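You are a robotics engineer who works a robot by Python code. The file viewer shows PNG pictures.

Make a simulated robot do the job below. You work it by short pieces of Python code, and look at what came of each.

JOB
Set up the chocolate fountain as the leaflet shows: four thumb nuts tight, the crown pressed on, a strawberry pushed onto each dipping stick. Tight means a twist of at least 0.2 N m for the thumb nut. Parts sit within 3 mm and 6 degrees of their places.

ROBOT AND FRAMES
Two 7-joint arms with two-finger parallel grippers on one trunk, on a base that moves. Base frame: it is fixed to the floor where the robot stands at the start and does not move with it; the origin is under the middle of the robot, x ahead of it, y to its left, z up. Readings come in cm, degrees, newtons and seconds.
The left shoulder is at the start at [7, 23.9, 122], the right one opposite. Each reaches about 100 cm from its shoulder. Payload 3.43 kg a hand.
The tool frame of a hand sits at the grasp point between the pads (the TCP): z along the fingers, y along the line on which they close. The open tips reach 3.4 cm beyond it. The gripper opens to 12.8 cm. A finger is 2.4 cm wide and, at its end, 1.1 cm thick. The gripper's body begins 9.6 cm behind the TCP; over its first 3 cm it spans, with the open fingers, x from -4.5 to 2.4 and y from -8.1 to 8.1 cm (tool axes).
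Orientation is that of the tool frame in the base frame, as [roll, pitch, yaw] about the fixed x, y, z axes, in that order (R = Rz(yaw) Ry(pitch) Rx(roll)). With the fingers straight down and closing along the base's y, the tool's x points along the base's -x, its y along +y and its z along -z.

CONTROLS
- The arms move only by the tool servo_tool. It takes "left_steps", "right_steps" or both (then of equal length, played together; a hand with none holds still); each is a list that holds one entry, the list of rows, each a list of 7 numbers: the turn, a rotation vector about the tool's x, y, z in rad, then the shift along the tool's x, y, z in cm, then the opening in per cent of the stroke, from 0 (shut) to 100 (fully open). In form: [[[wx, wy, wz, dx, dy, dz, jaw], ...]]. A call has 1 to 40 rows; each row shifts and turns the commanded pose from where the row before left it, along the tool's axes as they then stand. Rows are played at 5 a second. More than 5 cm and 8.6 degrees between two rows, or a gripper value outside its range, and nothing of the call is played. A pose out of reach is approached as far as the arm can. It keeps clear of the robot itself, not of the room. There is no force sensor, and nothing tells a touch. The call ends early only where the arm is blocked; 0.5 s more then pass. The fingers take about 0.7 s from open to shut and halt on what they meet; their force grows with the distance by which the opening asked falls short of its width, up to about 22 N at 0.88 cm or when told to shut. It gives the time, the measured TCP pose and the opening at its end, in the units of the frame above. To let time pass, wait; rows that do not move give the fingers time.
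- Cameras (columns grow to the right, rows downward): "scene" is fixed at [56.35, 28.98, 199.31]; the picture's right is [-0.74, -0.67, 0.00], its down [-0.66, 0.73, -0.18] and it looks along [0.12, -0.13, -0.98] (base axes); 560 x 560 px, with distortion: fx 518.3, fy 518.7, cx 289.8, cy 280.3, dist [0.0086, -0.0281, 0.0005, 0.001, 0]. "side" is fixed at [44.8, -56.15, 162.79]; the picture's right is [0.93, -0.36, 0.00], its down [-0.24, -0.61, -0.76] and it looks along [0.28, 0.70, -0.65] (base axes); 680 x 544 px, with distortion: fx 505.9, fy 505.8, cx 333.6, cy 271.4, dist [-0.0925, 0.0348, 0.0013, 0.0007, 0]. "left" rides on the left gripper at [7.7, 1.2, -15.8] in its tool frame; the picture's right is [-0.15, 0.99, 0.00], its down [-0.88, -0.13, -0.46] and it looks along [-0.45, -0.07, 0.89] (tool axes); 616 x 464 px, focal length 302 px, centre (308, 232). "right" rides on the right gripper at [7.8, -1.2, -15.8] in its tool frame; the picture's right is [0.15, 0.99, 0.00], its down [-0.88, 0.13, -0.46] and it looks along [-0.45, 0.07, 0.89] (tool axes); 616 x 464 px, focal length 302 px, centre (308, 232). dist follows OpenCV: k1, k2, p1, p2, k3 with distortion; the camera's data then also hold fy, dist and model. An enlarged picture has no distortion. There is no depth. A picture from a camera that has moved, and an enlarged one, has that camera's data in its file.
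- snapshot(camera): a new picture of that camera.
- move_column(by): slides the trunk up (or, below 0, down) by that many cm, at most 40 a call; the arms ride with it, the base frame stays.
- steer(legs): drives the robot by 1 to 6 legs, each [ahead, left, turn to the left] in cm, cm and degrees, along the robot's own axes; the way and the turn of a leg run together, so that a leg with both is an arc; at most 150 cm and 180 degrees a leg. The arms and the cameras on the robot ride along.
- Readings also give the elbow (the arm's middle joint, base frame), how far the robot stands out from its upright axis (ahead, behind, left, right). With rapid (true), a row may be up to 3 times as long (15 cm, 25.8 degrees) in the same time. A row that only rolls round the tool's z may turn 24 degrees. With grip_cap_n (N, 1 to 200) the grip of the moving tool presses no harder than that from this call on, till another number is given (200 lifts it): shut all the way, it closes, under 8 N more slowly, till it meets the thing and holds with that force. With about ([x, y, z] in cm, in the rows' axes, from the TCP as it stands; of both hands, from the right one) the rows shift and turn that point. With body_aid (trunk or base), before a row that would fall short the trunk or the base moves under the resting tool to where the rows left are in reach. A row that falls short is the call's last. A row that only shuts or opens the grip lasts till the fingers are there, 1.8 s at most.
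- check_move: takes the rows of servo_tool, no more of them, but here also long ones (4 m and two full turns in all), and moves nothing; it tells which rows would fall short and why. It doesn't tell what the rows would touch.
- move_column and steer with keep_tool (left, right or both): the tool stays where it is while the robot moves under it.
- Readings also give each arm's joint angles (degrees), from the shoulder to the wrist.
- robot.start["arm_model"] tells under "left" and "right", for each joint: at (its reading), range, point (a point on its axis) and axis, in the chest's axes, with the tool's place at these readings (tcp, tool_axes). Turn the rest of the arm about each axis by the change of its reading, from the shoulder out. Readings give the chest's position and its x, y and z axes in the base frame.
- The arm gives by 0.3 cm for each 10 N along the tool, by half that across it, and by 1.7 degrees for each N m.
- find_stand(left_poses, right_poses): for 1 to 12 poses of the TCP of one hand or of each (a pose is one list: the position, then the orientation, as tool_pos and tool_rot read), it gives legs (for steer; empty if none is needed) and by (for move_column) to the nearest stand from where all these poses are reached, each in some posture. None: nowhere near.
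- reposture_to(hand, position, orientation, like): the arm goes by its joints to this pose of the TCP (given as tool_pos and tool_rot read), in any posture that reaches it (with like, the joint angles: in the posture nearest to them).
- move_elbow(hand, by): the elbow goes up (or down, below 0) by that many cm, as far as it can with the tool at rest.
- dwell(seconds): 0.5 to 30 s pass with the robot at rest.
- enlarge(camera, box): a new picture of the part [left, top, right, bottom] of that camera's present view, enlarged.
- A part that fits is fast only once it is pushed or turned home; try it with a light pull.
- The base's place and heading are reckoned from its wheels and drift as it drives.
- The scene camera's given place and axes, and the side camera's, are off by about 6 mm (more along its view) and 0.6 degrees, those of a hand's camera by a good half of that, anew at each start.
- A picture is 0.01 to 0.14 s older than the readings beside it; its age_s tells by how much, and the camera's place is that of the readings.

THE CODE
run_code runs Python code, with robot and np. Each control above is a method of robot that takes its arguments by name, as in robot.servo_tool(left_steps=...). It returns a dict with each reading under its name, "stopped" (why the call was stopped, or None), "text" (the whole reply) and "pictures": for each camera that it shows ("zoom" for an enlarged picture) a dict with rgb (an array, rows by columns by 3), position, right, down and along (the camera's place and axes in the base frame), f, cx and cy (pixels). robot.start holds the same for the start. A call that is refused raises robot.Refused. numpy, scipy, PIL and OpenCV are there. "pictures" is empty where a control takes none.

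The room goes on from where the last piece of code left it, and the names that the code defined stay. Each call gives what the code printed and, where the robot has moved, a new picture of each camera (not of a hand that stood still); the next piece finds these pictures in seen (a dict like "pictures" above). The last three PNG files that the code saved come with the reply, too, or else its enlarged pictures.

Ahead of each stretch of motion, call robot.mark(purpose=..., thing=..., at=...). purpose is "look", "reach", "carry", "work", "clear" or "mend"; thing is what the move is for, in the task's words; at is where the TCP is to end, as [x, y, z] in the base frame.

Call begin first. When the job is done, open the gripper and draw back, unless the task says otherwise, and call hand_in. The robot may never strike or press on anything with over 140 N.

Request:
begin()

```text
The code runs in /workdir/runs/start0.
time: 0.0
left_tool_pos: [47.28, 22.05, 118.32]
left_tool_rot: [180.0, -0.1, -179.9]
left_finger_gap: 12.79
left_joint angles: [113.7, 47.1, -85.8, 119.9, 114.8, -100.1, 75.6]
left_elbow: [35.59, 52.8, 134.98]
right_tool_pos: [42.6, -11.53, 116.19]
right_tool_rot: [179.9, -0.3, -180.0]
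right_finger_gap: 12.8
right_joint angles: [91.3, 27.8, -57.9, 126.0, -68.6, 115.0, -76.6]
right_elbow: [46.15, -41.41, 124.43]
trunk travel left (down, up): [-70.0, 24.0]
robot x, y, heading: [-0.14, 0.19, -0.0]
stands out: [53.9, 29.9, 60.3, 49.5]
chest position: [0.53, 0.07, 121.93]
chest axes: [[1.0, 0.0, -0.0039], [0.0, 1.0, -0.0005], [0.0039, 0.0005, 1.0]]
at 0 s; pictures: scene, right, left, side
```

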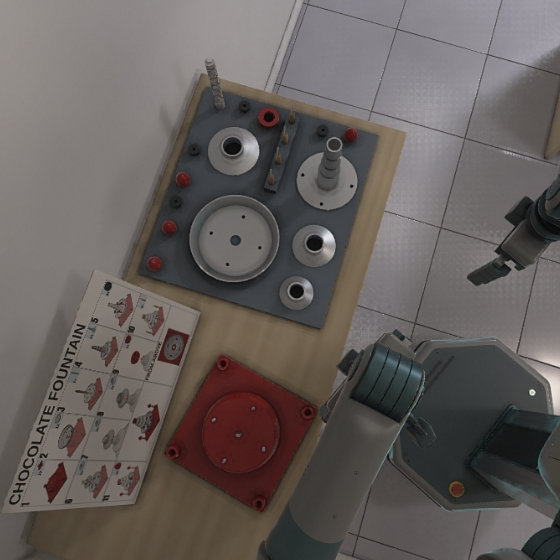

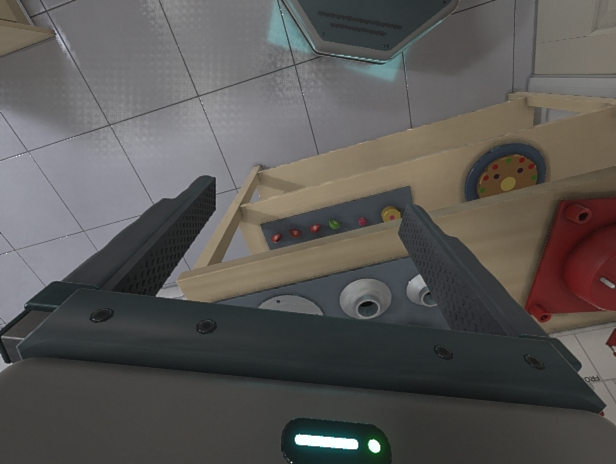

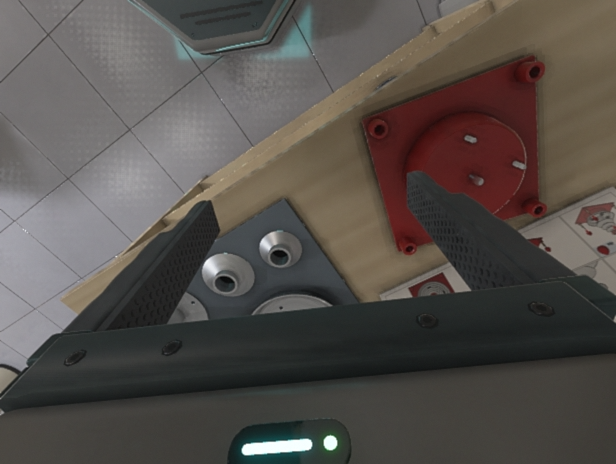

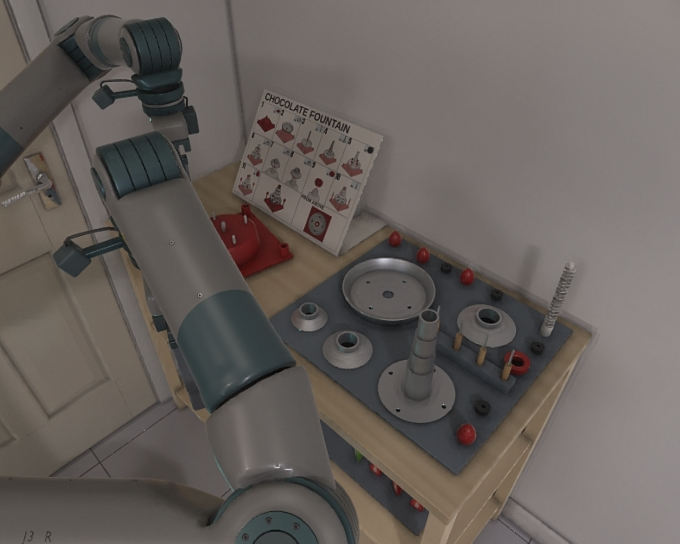

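```python
import numpy as np, json
from PIL import Image
print(robot.start.keys())
print(robot.start['text'])
print(json.dumps(robot.start['arm_model'],default=str))
def enl(cam, box, name):
    r = robot.enlarge(camera=cam, box=box)
    p = r['pictures']['zoom']
    Image.fromarray(p['rgb']).save(name)
    print(name, p['rgb'].shape, {k:v for k,v in p.items() if k!='rgb'})
    return p
z1=enl('scene',[0,260,260,520],'a.png')
z2=enl('side',[225,80,395,260],'b.png')
```

```text
dict_keys(['stopped', 'text', 'time', 'left_tool_pos', 'left_tool_rot', 'left_finger_gap', 'left_joint angles', 'left_elbow', 'right_tool_pos', 'right_tool_rot', 'right_finger_gap', 'right_joint angles', 'right_elbow', 'trunk travel left (down, up)', 'robot x, y, heading', 'stands out', 'chest position', 'chest axes', 'pictures', 'arm_model'])
time: 0.0
left_tool_pos: [47.28, 22.05, 118.32]
left_tool_rot: [180.0, -0.1, -179.9]
left_finger_gap: 12.79
left_joint angles: [113.7, 47.1, -85.8, 119.9, 114.8, -100.1, 75.6]
left_elbow: [35.59, 52.8, 134.98]
right_tool_pos: [42.6, -11.53, 116.19]
right_tool_rot: [179.9, -0.3, -180.0]
right_finger_gap: 12.8
right_joint angles: [91.3, 27.8, -57.9, 126.0, -68.6, 115.0, -76.6]
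right_elbow: [46.15, -41.41, 124.43]
trunk travel left (down, up): [-70.0, 24.0]
robot x, y, heading: [-0.14, 0.19, -0.0]
stands out: [53.9, 29.9, 60.3, 49.5]
chest position: [0.53, 0.07, 121.93]
chest axes: [[1.0, 0.0, -0.0039], [0.0, 1.0, -0.0005], [0.0039, 0.0005, 1.0]]
{"left": {"at": [113.66, 47.12, -85.85, 119.85, 114.82, -100.08, 75.6], "range": [[-66.0, 170.0], [-23.0, 147.0], [-147.0, 147.0], [2.0, 144.0], [-164.0, 164.0], [-115.0, 115.0], [-172.0, 172.0]], "point": [[6.52, 16.26, 0.07], [6.52, 23.88, 0.07], [14.52, 33.3, 3.62], [35.26, 53.05, 13.07], [40.7, 43.75, 16.34], [46.29, 21.93, 20.38], [46.33, 21.93, 14.88]], "axis": [[0.0, -1.0, -0.0005], [-0.4048, -0.0005, 0.9144], [-0.6222, -0.7327, -0.2758], [0.4523, -0.0488, -0.8905], [-0.2445, 0.9535, -0.1764], [-0.9683, -0.2495, -0.0068], [-0.0069, -0.0002, 1.0]], "slides": [false, false, false, false, false, false, false], "tcp": [46.46, 21.93, -3.22], "tool_axes": [[-1.0, -0.0009, -0.0069], [-0.0009, 1.0, 0.0002], [0.0069, 0.0002, -1.0]]}, "right": {"at": [91.27, 27.81, -57.92, 126.04, -68.59, 115.04, -76.65], "range": [[-66.0, 170.0], [-23.0, 147.0], [-147.0, 147.0], [2.0, 144.0], [-164.0, 164.0], [-115.0, 115.0], [-172.0, 172.0]], "point": [[6.52, -16.39, 0.05], [6.52, -24.01, 0.05], [17.89, -30.01, 0.34], [45.65, -41.55, 2.79], [46.43, -31.86, 8.47], [41.58, -11.72, 18.18], [41.62, -11.7, 12.68]], "axis": [[0.0, -1.0, -0.0005], [0.0261, 0.0005, -0.9997], [0.8842, -0.4666, 0.0228], [-0.2698, -0.4702, 0.8403], [-0.2118, 0.8803, 0.4245], [-0.973, -0.2307, -0.007], [0.0065, 0.003, -1.0]], "slides": [false, false, false, false, false, false, false], "tcp": [41.74, -11.64, -5.42], "tool_axes": [[-1.0, 0.0002, -0.0065], [0.0002, 1.0, 0.003], [0.0065, 0.003, -1.0]]}}
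a.png (560, 560, 3) {'position': array([ 56.35,  28.98, 199.31]), 'right': array([-0.7436, -0.6686,  0.    ]), 'down': array([-0.6578,  0.7316, -0.179 ]), 'along': array([ 0.1197, -0.1331, -0.9839]), 'f': 1110.4, 'cx': 623.8, 'cy': 44.4, 'age_s': 0.032}
b.png (545, 680, 3) {'position': array([ 44.8 , -56.15, 162.79]), 'right': array([ 0.9315, -0.3639,  0.    ]), 'down': array([-0.2378, -0.6089, -0.7568]), 'along': array([ 0.2754,  0.7049, -0.6537]), 'f': 1501.9, 'cx': 411.8, 'cy': 579.0, 'age_s': 0.034}
at 0 s; pictures: a.png, b.png
```

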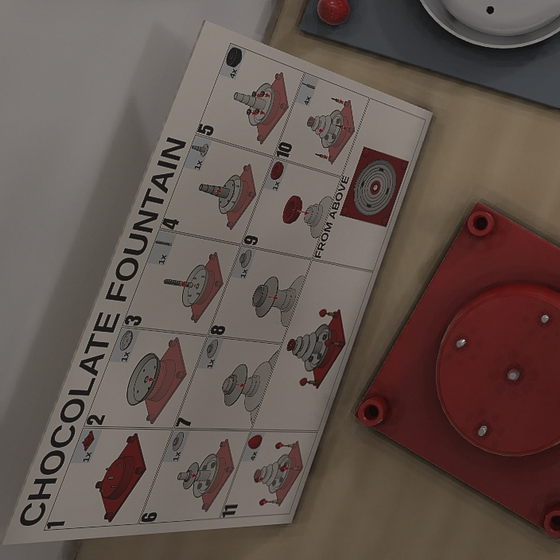

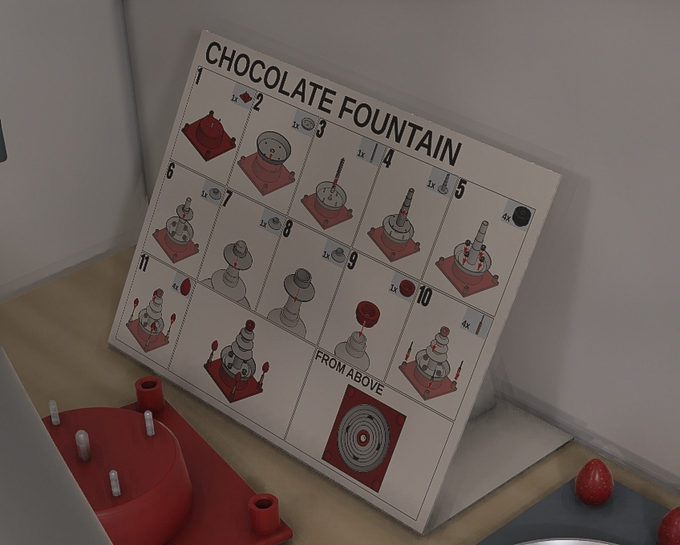

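```python
import cv2
def enl(cam, box, name, rot=0, up=1):
    r = robot.enlarge(camera=cam, box=box)
    p = r['pictures']['zoom']
    im=Image.fromarray(p['rgb'])
    if up!=1: im=im.resize((int(im.width*up),int(im.height*up)),Image.LANCZOS)
    if rot: im=im.rotate(rot,expand=True,resample=Image.BICUBIC)
    if name: im.save(name)
    return p
z1=enl('scene',[10,400,125,515],'a.png',rot=-70,up=1.6)
z1=enl('scene',[55,330,170,445],'b.png',rot=-70,up=1.6)
z1=enl('scene',[85,270,200,385],'c.png',rot=-70,up=1.6)
```

```text
at 0 s; pictures: a.png, b.png, c.png
```

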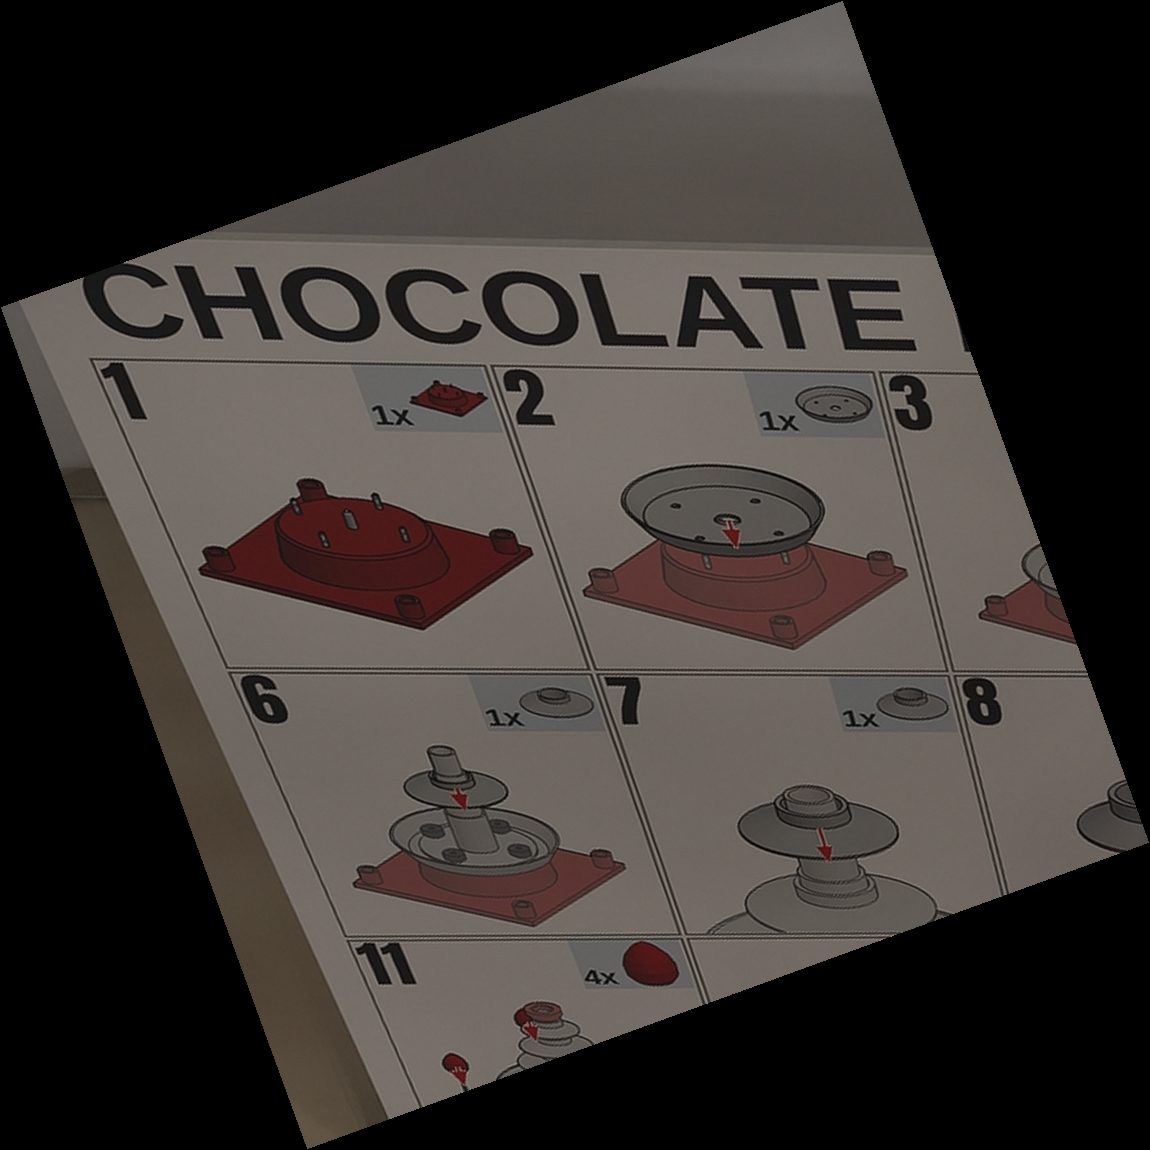

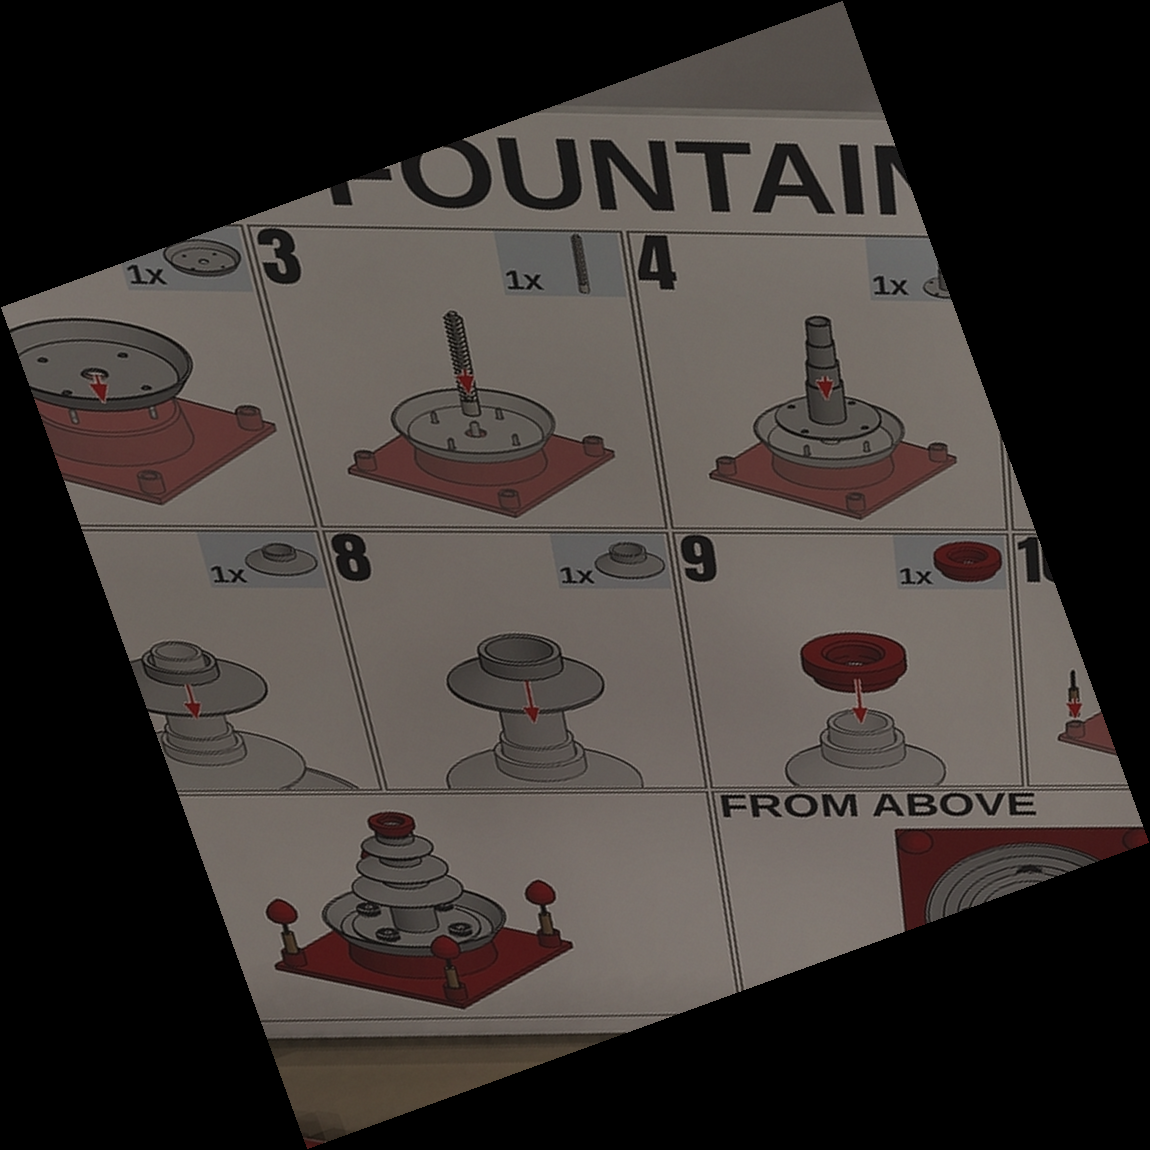

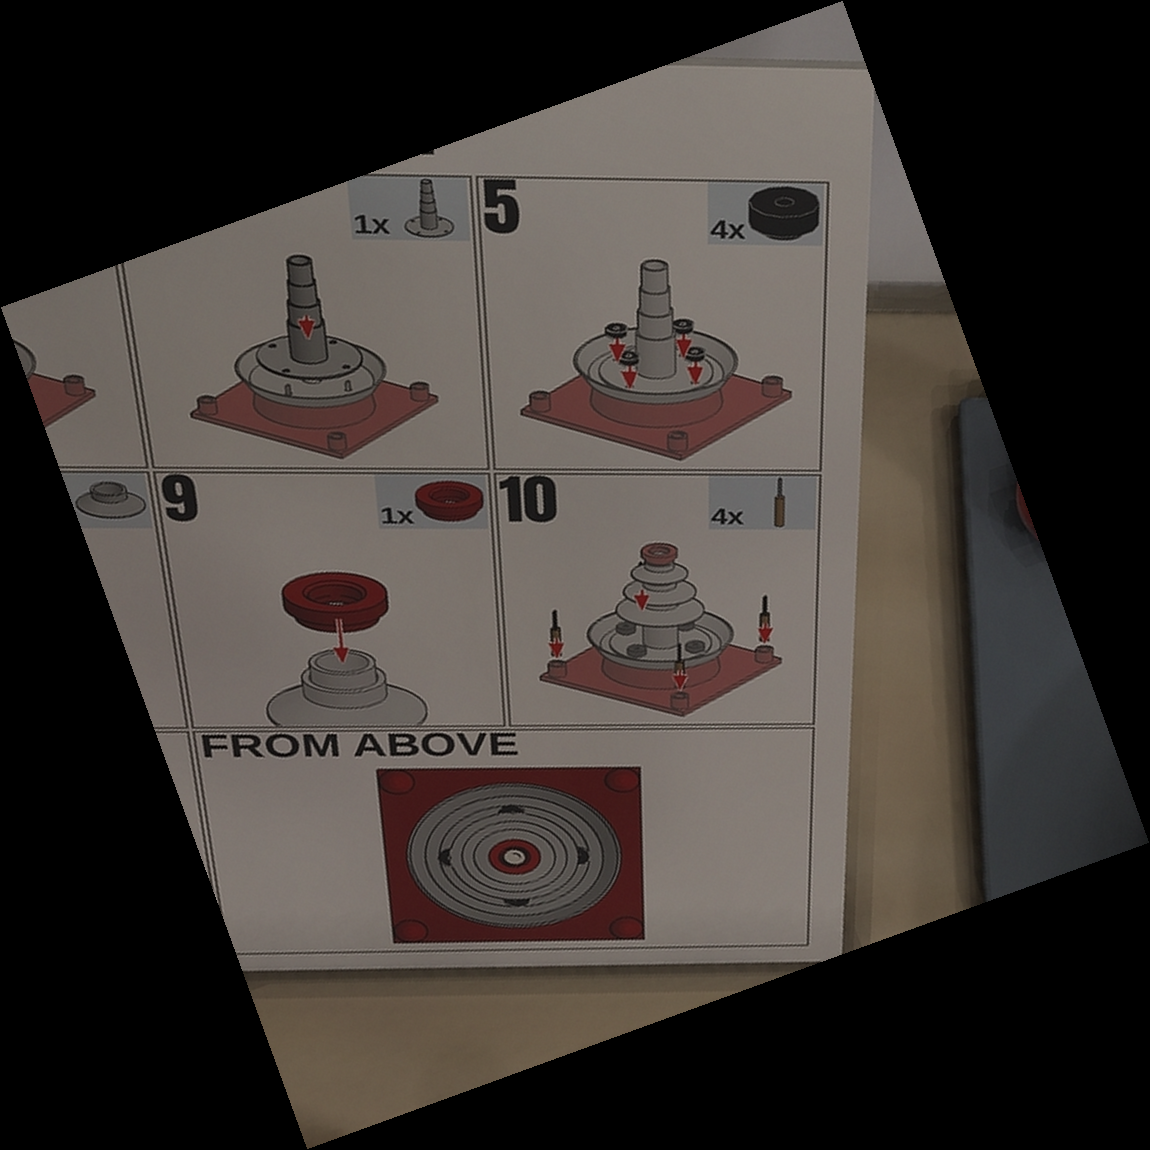

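```python
z1=enl('side',[245,95,335,175],'a.png',up=1.5)
z1=enl('side',[305,115,395,205],'b.png',up=1.5)
z1=enl('side',[230,150,345,250],'c.png',up=1.5)
```

```text
at 0 s; pictures: a.png, b.png, c.png
```

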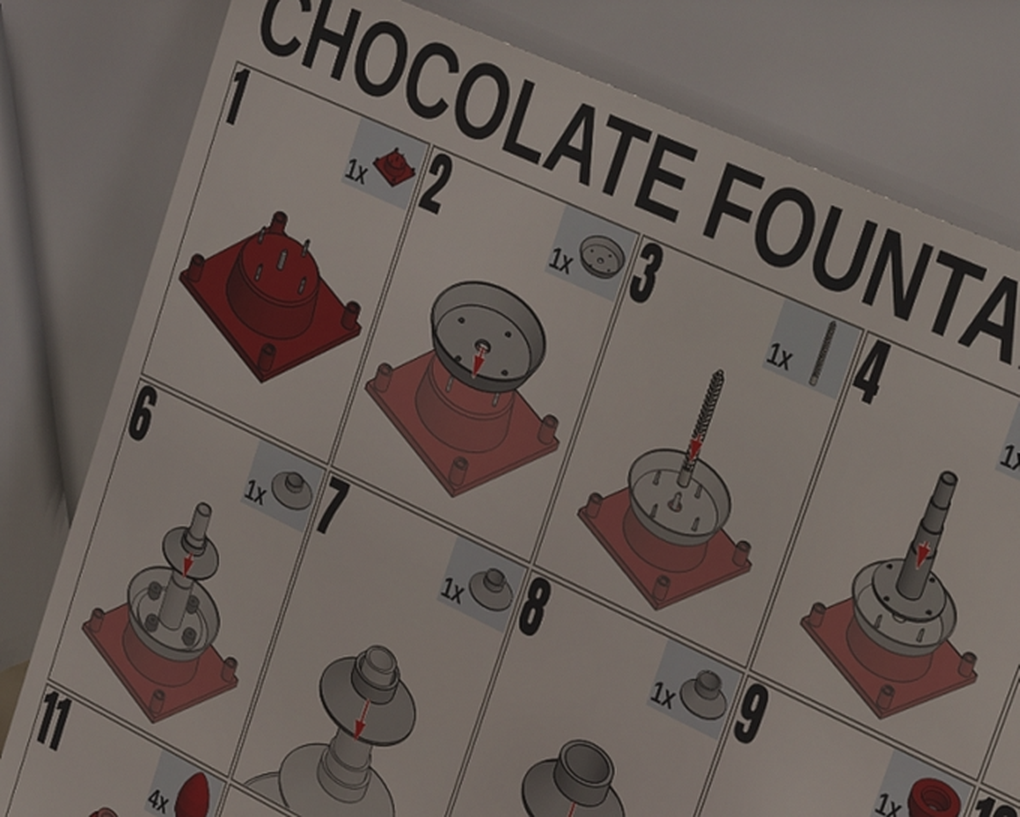

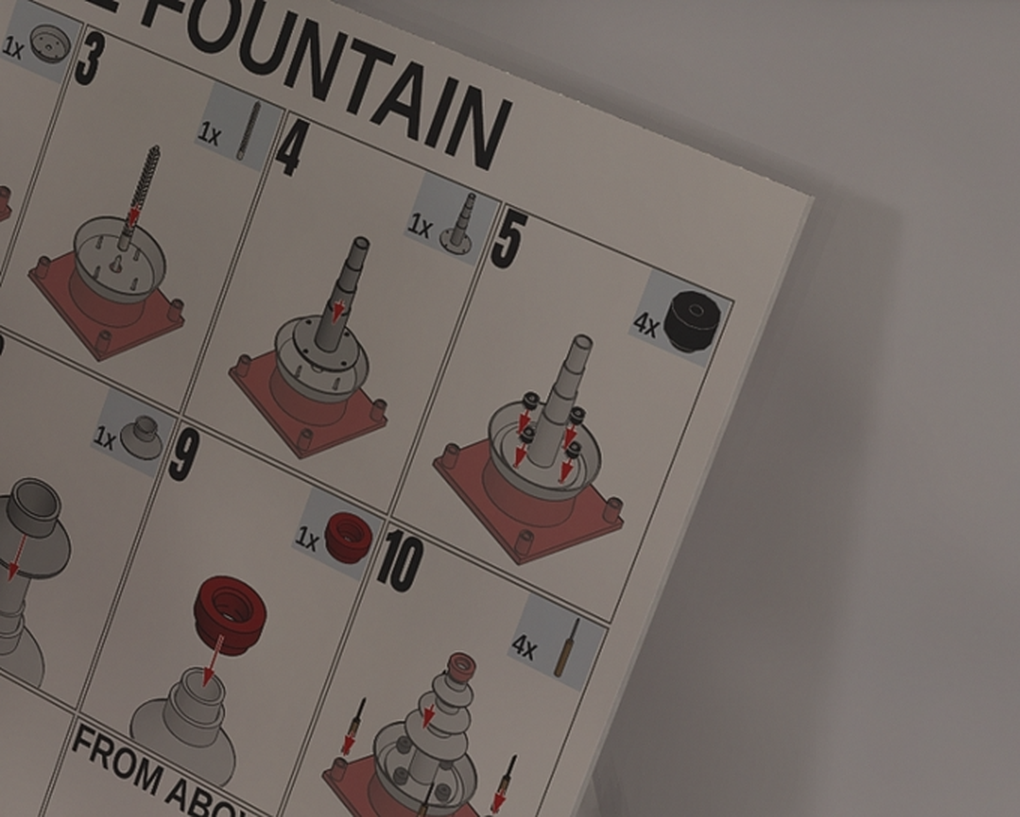

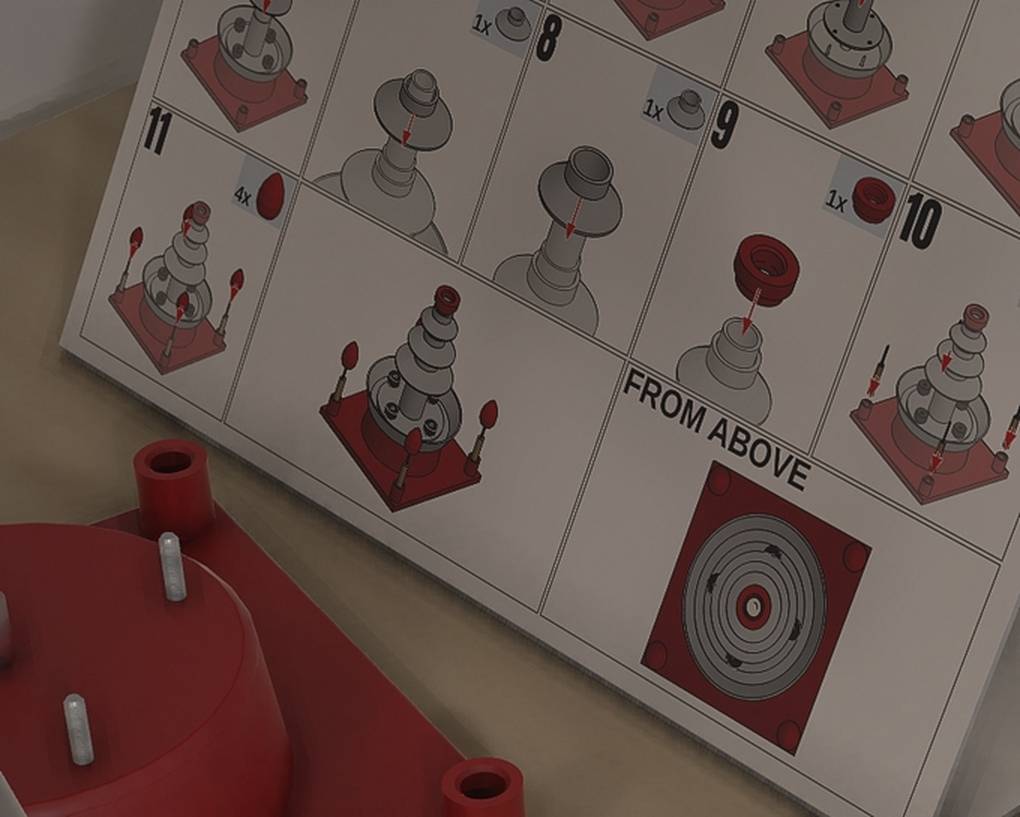

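```python
Z={}
Z['s_tray']=enl('scene',[125,50,405,330],'a.png',up=2)
Z['s_base']=enl('scene',[155,345,330,520],'b.png',up=2)
Z['d_tray']=enl('side',[270,215,600,480],'c.png',up=2)
```

```text
at 0 s; pictures: a.png, b.png, c.png
```

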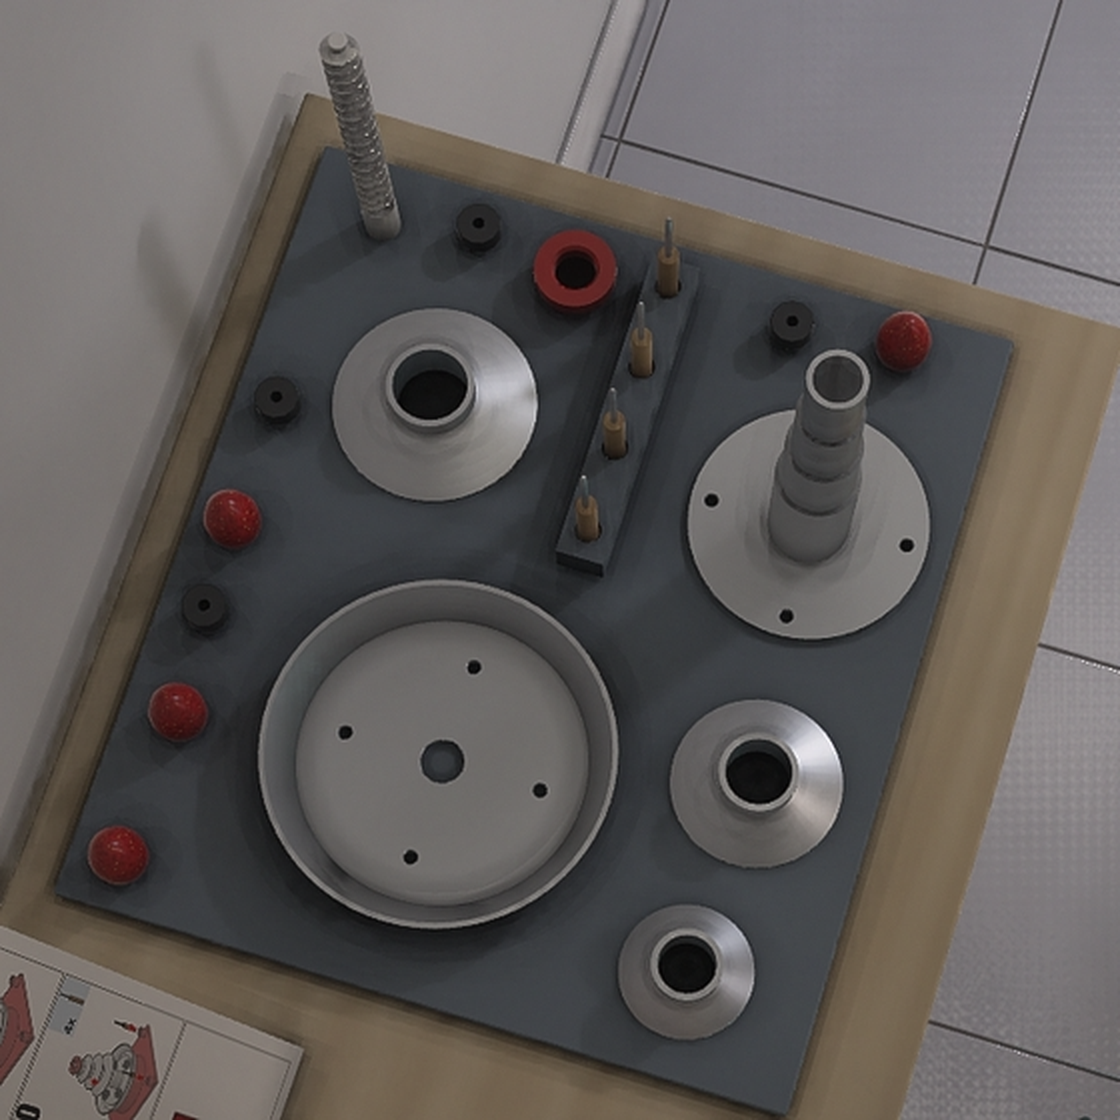

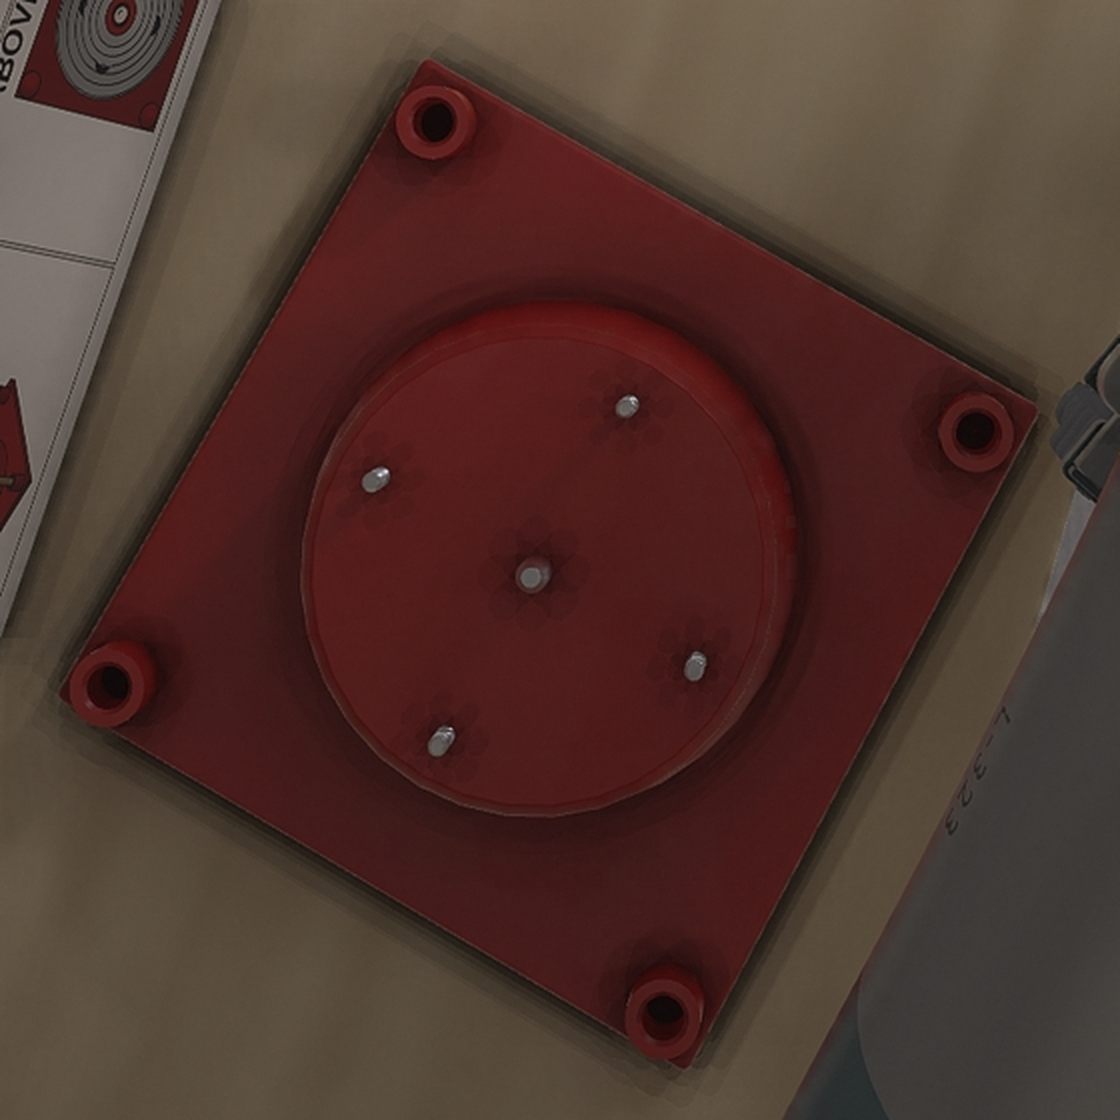

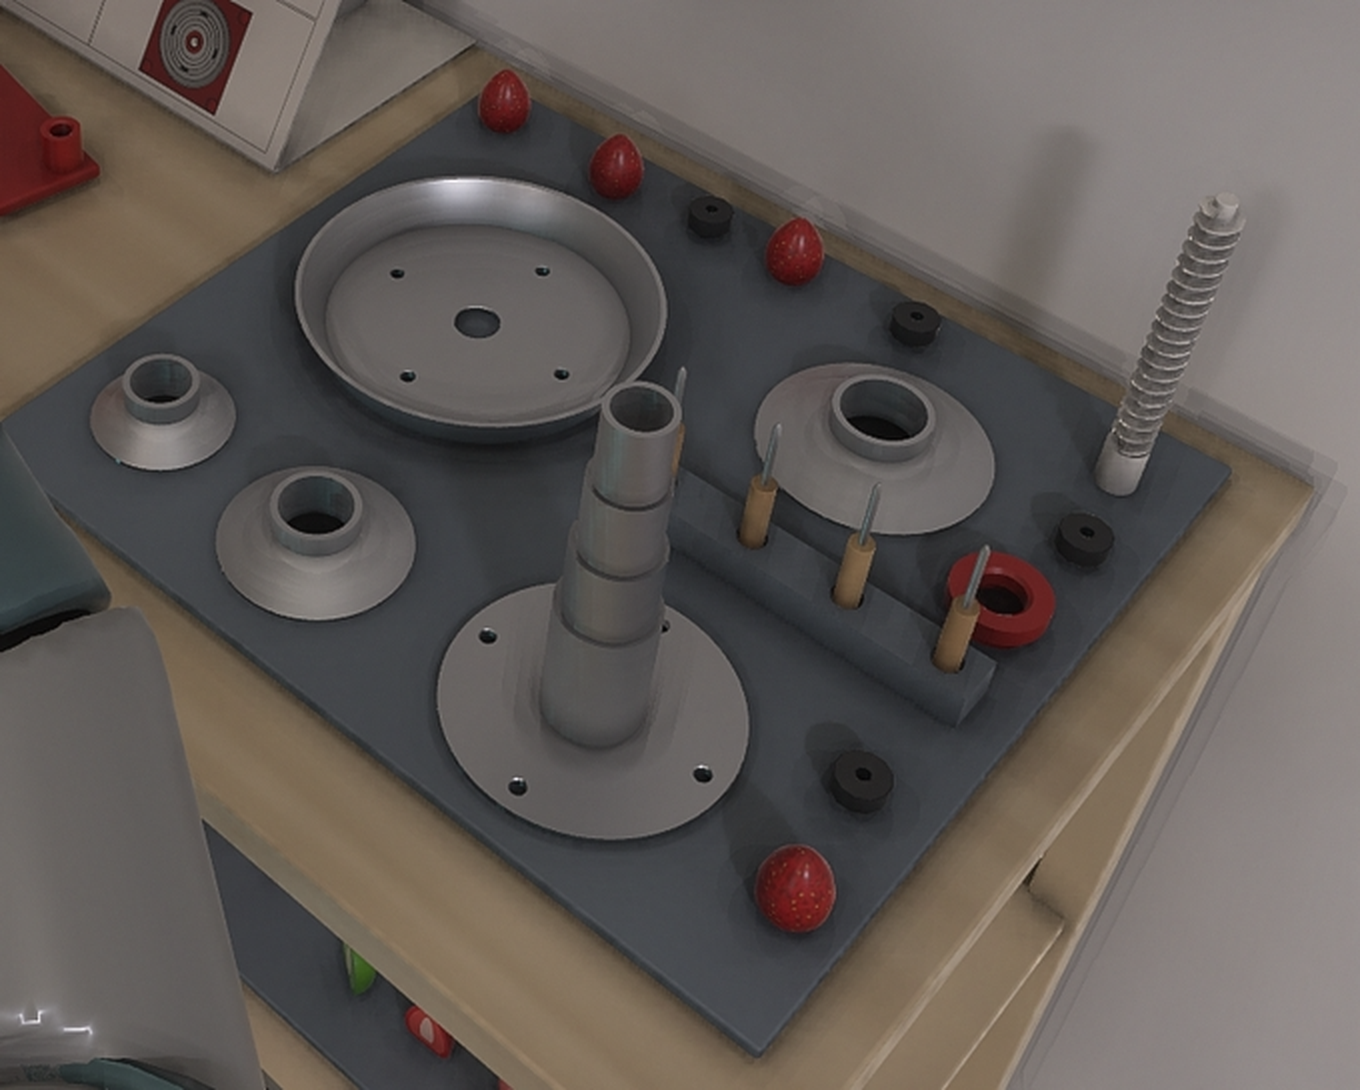

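```python
from scipy.spatial.transform import Rotation as Rot
from scipy.optimize import least_squares
np.set_printoptions(precision=2,suppress=True,linewidth=160)
for k,p in robot.start['pictures'].items():
    print(k,{a:b for a,b in p.items() if a!='rgb'})
def camR(p):
    R=np.array([p['right'],p['down'],p['along']],float).T
    u,s,vt=np.linalg.svd(R); return u@vt
def ray(p,uv,s=1):
    u,v=uv[0]/s,uv[1]/s
    d=camR(p)@np.array([(u-p['cx'])/p['f'],(v-p['cy'])/p['f'],1.])
    return np.array(p['position'],float),d/np.linalg.norm(d)
def tri(rays):
    A=np.zeros((3,3));b=np.zeros(3)
    for o,d in rays:
        M=np.eye(3)-np.outer(d,d);A+=M;b+=M@o
    X=np.linalg.solve(A,b)
    return X,[np.linalg.norm(np.cross(X-o,d)) for o,d in rays]
def onz(r,z):
    o,d=r; return o+d*(z-o[2])/d[2]
C={'bowlc':((442,761),(477,322)),'b1':((345,732),(542,271)),'b2':((410,857),(397,273)),'b3':((540,790),(407,376)),'b4':((474,667),(561,374)),
't1':((786,616),(487,636)),'t2':((906,545),(517,786)),'towertop':((837,379),(641,407)),'augtop':((337,41),(1226,200)),
'nut1':((204,605),(711,206)),'nut2':((276,397),(917,316)),'nut3':((478,223),(1086,531)),'nut4':((792,321),(864,774)),
'tierS':((684,964),(161,377)),'tierM':((758,771),(316,500)),'tierL':((430,385),(882,408)),'crown':((575,269),(1002,590)),
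'st2':((613,390),(779,426)),'st3':((641,304),(876,485)),'st4':((669,219),(986,547)),'st1':((584,477),(682,369)),
'trayc1':((1012,342),(760,1050)),'trayc2':((326,148),(1230,468)),'tabc':((307,95),(1312,486)),
'sb1':((118,855),(504,102)),'sb2':((178,711),(616,167)),'sb3':((232,519),(795,252)),'sb4':((903,341),(795,888))}
for k,(a,b) in C.items():
    X,e=tri([ray(Z['s_tray'],a,2),ray(Z['d_tray'],b,2)])
    print(k,X,np.round(e,2))
```

```text
scene {'position': array([ 56.35,  28.98, 199.31]), 'right': array([-0.74, -0.67,  0.  ]), 'down': array([-0.66,  0.73, -0.18]), 'along': array([ 0.12, -0.13, -0.98]), 'f': 518.3, 'cx': 289.8, 'cy': 280.3, 'fy': 518.7, 'dist': array([ 0.01, -0.03,  0.  ,  0.  ,  0.  ]), 'model': 'radial', 'age_s': 0.032}
right {'position': array([ 34.88, -12.74, 132.03]), 'right': array([-0.15,  0.99,  0.  ]), 'down': array([0.88, 0.13, 0.46]), 'along': array([ 0.45,  0.07, -0.89]), 'f': 301.8, 'cx': 308.0, 'cy': 232.0, 'age_s': 0.048}
left {'position': array([ 39.75,  23.25, 134.11]), 'right': array([ 0.15,  0.99, -0.  ]), 'down': array([ 0.88, -0.13,  0.45]), 'along': array([ 0.45, -0.07, -0.89]), 'f': 301.8, 'cx': 308.0, 'cy': 232.0, 'age_s': 0.037}
side {'position': array([ 44.8 , -56.15, 162.79]), 'right': array([ 0.93, -0.36,  0.  ]), 'down': array([-0.24, -0.61, -0.76]), 'along': array([ 0.28,  0.7 , -0.65]), 'f': 505.9, 'cx': 333.6, 'cy': 271.4, 'fy': 505.8, 'dist': array([-0.09,  0.03,  0.  ,  0.  ,  0.  ]), 'model': 'radial', 'age_s': 0.034}
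bowlc [85.45 15.03 86.06] [0.07 0.07]
b1 [90.7  17.45 86.1 ] [0.1 0.1]
b2 [82.98 20.28 86.13] [0.06 0.06]
b3 [80.15 12.59 86.07] [0.01 0.01]
b4 [87.89  9.77 86.  ] [0.09 0.09]
t1 [76.63 -4.39 85.77] [0.03 0.03]
t2 [ 74.29 -12.25  85.66] [0.06 0.06]
towertop [ 79.32  -9.41 105.07] [0.03 0.03]
augtop [110.71  -6.83 104.08] [0.33 0.33]
nut1 [101.4   17.5   87.56] [0.23 0.23]
nut2 [107.26   5.66  87.17] [0.27 0.27]
nut3 [106.02 -10.15  87.  ] [0.24 0.24]
nut4 [ 88.18 -17.87  86.76] [0.11 0.11]
tierS [67.16 14.9  88.59] [0.1 0.1]
tierM [71.37  4.16 88.59] [0.05 0.05]
tierL [100.59  -0.46  88.39] [0.19 0.19]
crown [ 99.79 -11.77  87.13] [0.25 0.25]
st2 [90.3  -4.93 95.37] [0.15 0.15]
st3 [92.46 -9.6  95.33] [0.09 0.09]
st4 [ 94.74 -14.35  95.3 ] [0.17 0.17]
st1 [88.03 -0.19 95.52] [0.08 0.08]
trayc1 [ 78.07 -26.36  84.77] [0. 0.]
trayc2 [117.03  -8.31  85.23] [0.35 0.35]
tabc [120.78 -10.37  84.44] [0.4 0.4]
sb1 [94.89 31.04 87.36] [0.19 0.19]
sb2 [98.22 22.91 87.33] [0.2 0.2]
sb3 [104.01  12.69  87.1 ] [0.27 0.27]
sb4 [ 82.56 -21.38  86.39] [0.02 0.02]
at 0 s; pictures: none, as the robot has not moved
```

```python
Z['d_base']=enl('side',[195,185,308,276],'a.png',up=1.7)
Z['d_aug']=enl('side',[490,250,625,358],'b.png',up=1.7)
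Z['d_st']=enl('side',[430,315,560,419],'c.png',up=1.7)
```

```text
at 0 s; pictures: a.png, b.png, c.png
```

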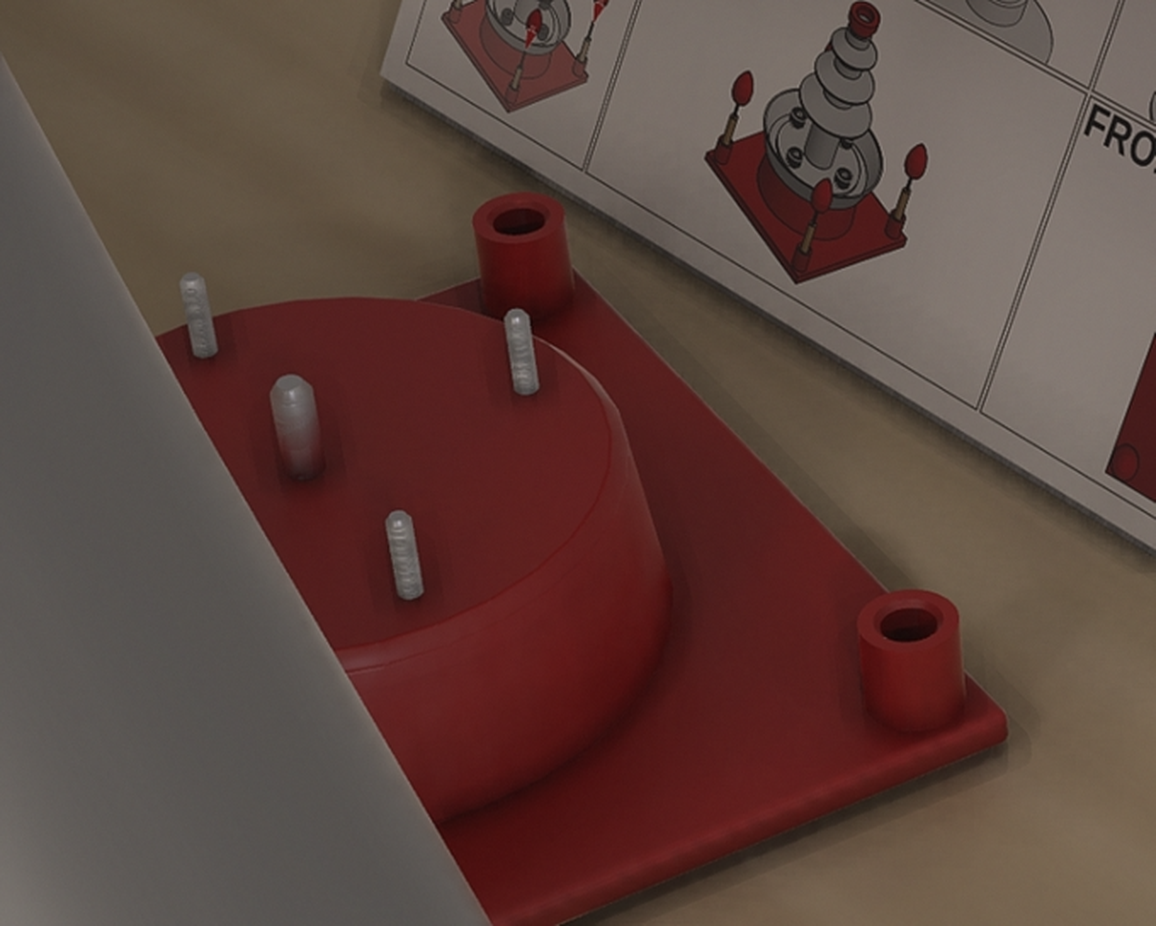

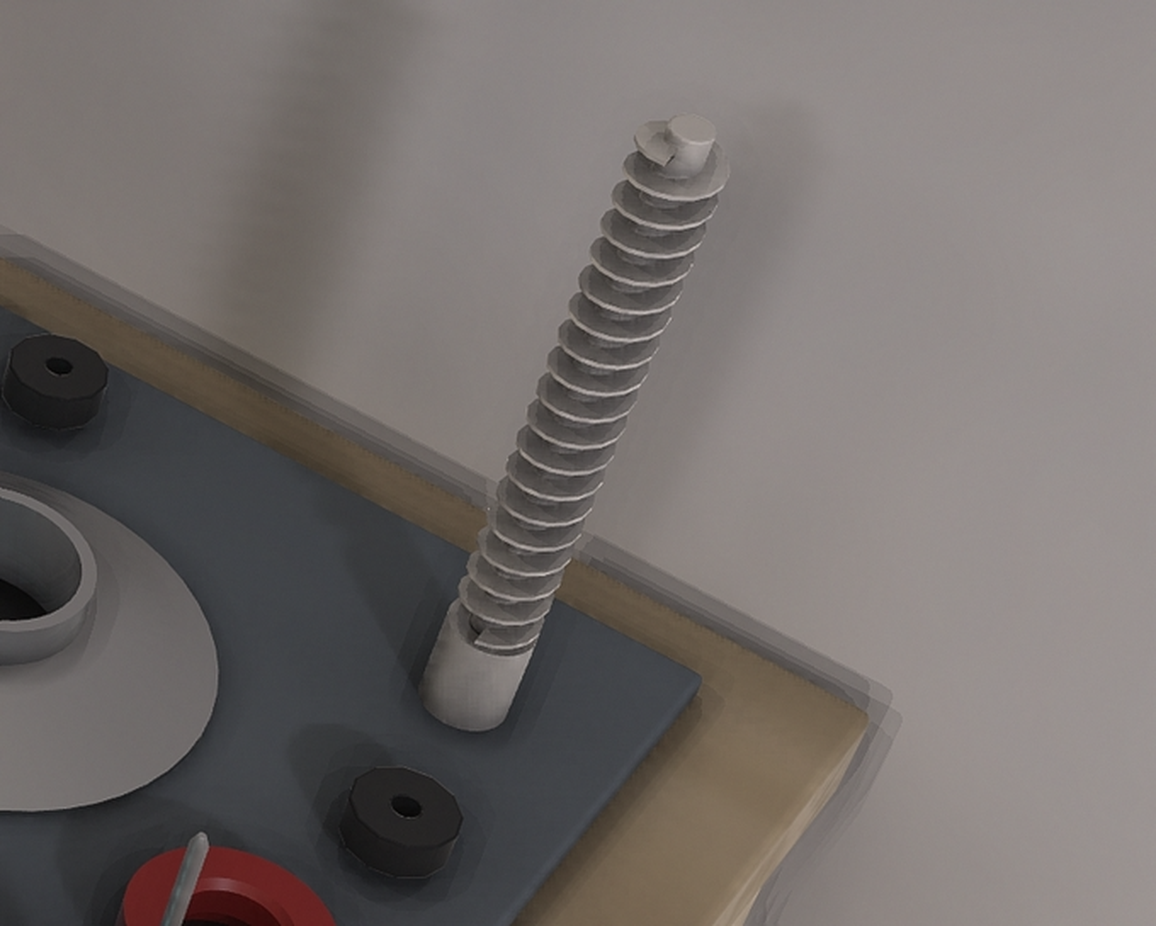

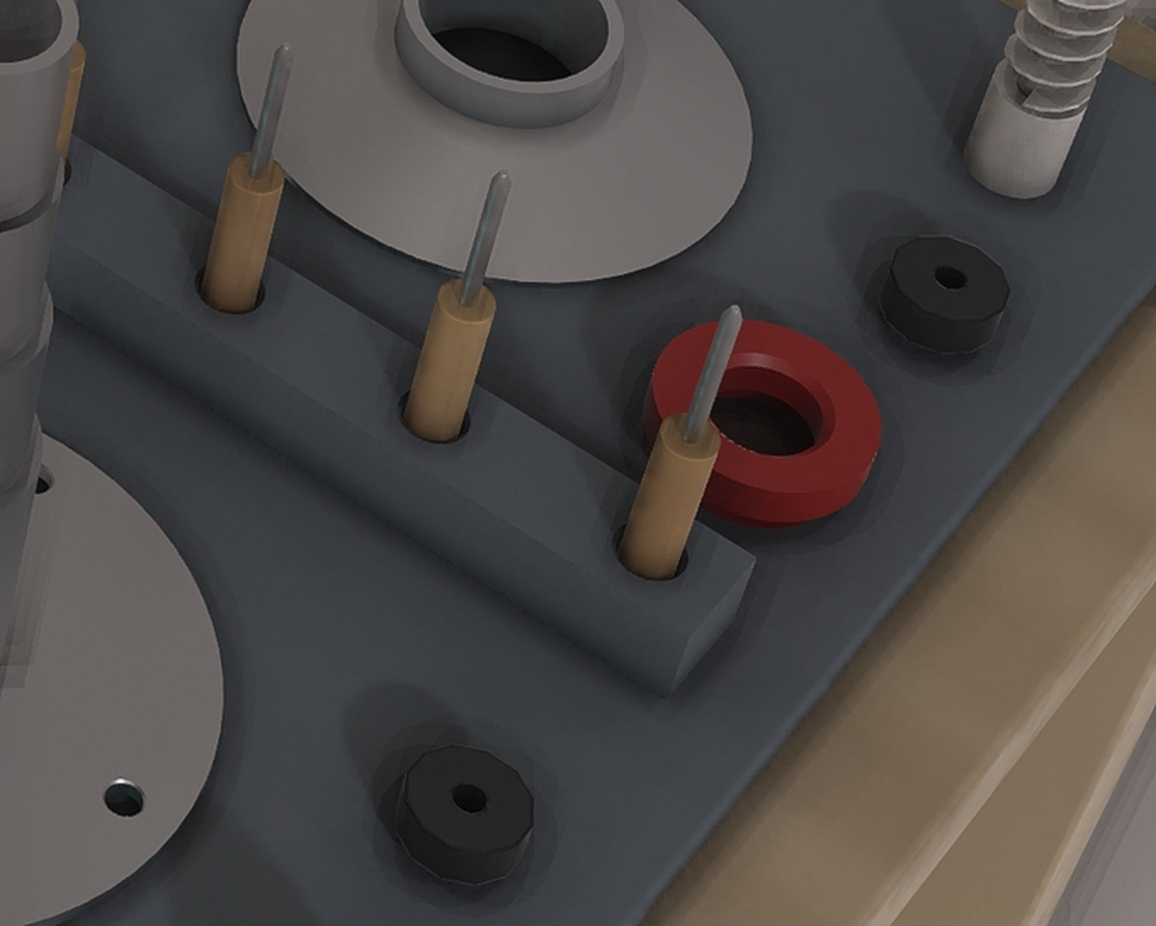

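```python
def T2(a,pa,sa,b,pb,sb):
    return tri([ray(Z[a],pa,sa),ray(Z[b],pb,sb)])
B={'shaft':((530,577),(291,383)),'studFar':((372,481),(517,314)),'studR':((625,406),(399,516)),'studL':((438,743),(192,278)),
'sockFR':((434,122),(909,622)),'sockFL':((109,686),(519,220))}
for k,(a,b) in B.items():
    X,e=T2('s_base',a,2,'d_base',b,1.7);print(k,X,np.round(e,2))
for k,a,z in [('studN',(694,668),93.5),('sockNR',(975,433),88.3),('sockNL',(663,1019),88.3),('c1',(427,60),85.5),('c2',(1036,406),85.5),('c3',(688,1068),85.5),('c4',(60,694),85.5)]:
    print(k,onz(ray(Z['s_base'],a,2),z))
Z['s_all']=enl('scene',[0,0,560,560],'a.png',up=2)
Z['d_all']=enl('side',[0,0,680,544],'b.png',up=1.7)
```

```text
shaft [56.06 44.51 93.65] [0.09 0.09]
studFar [61.68 45.71 93.42] [0.05 0.05]
studR [57.32 38.83 93.39] [0.12 0.12]
studL [54.79 49.99 93.46] [0.11 0.11]
sockFR [68.34 36.77 88.7 ] [0. 0.]
sockFL [63.83 56.65 88.84] [0.01 0.01]
studN [50.58 43.13 93.5 ]
sockNR [48.45 32.31 88.3 ]
sockNL [43.85 52.32 88.3 ]
c1 [70.29 35.64 85.5 ]
c2 [47.32 30.37 85.5 ]
c3 [41.92 53.46 85.5 ]
c4 [65.1  58.75 85.5 ]
at 0 s; pictures: a.png, b.png
```

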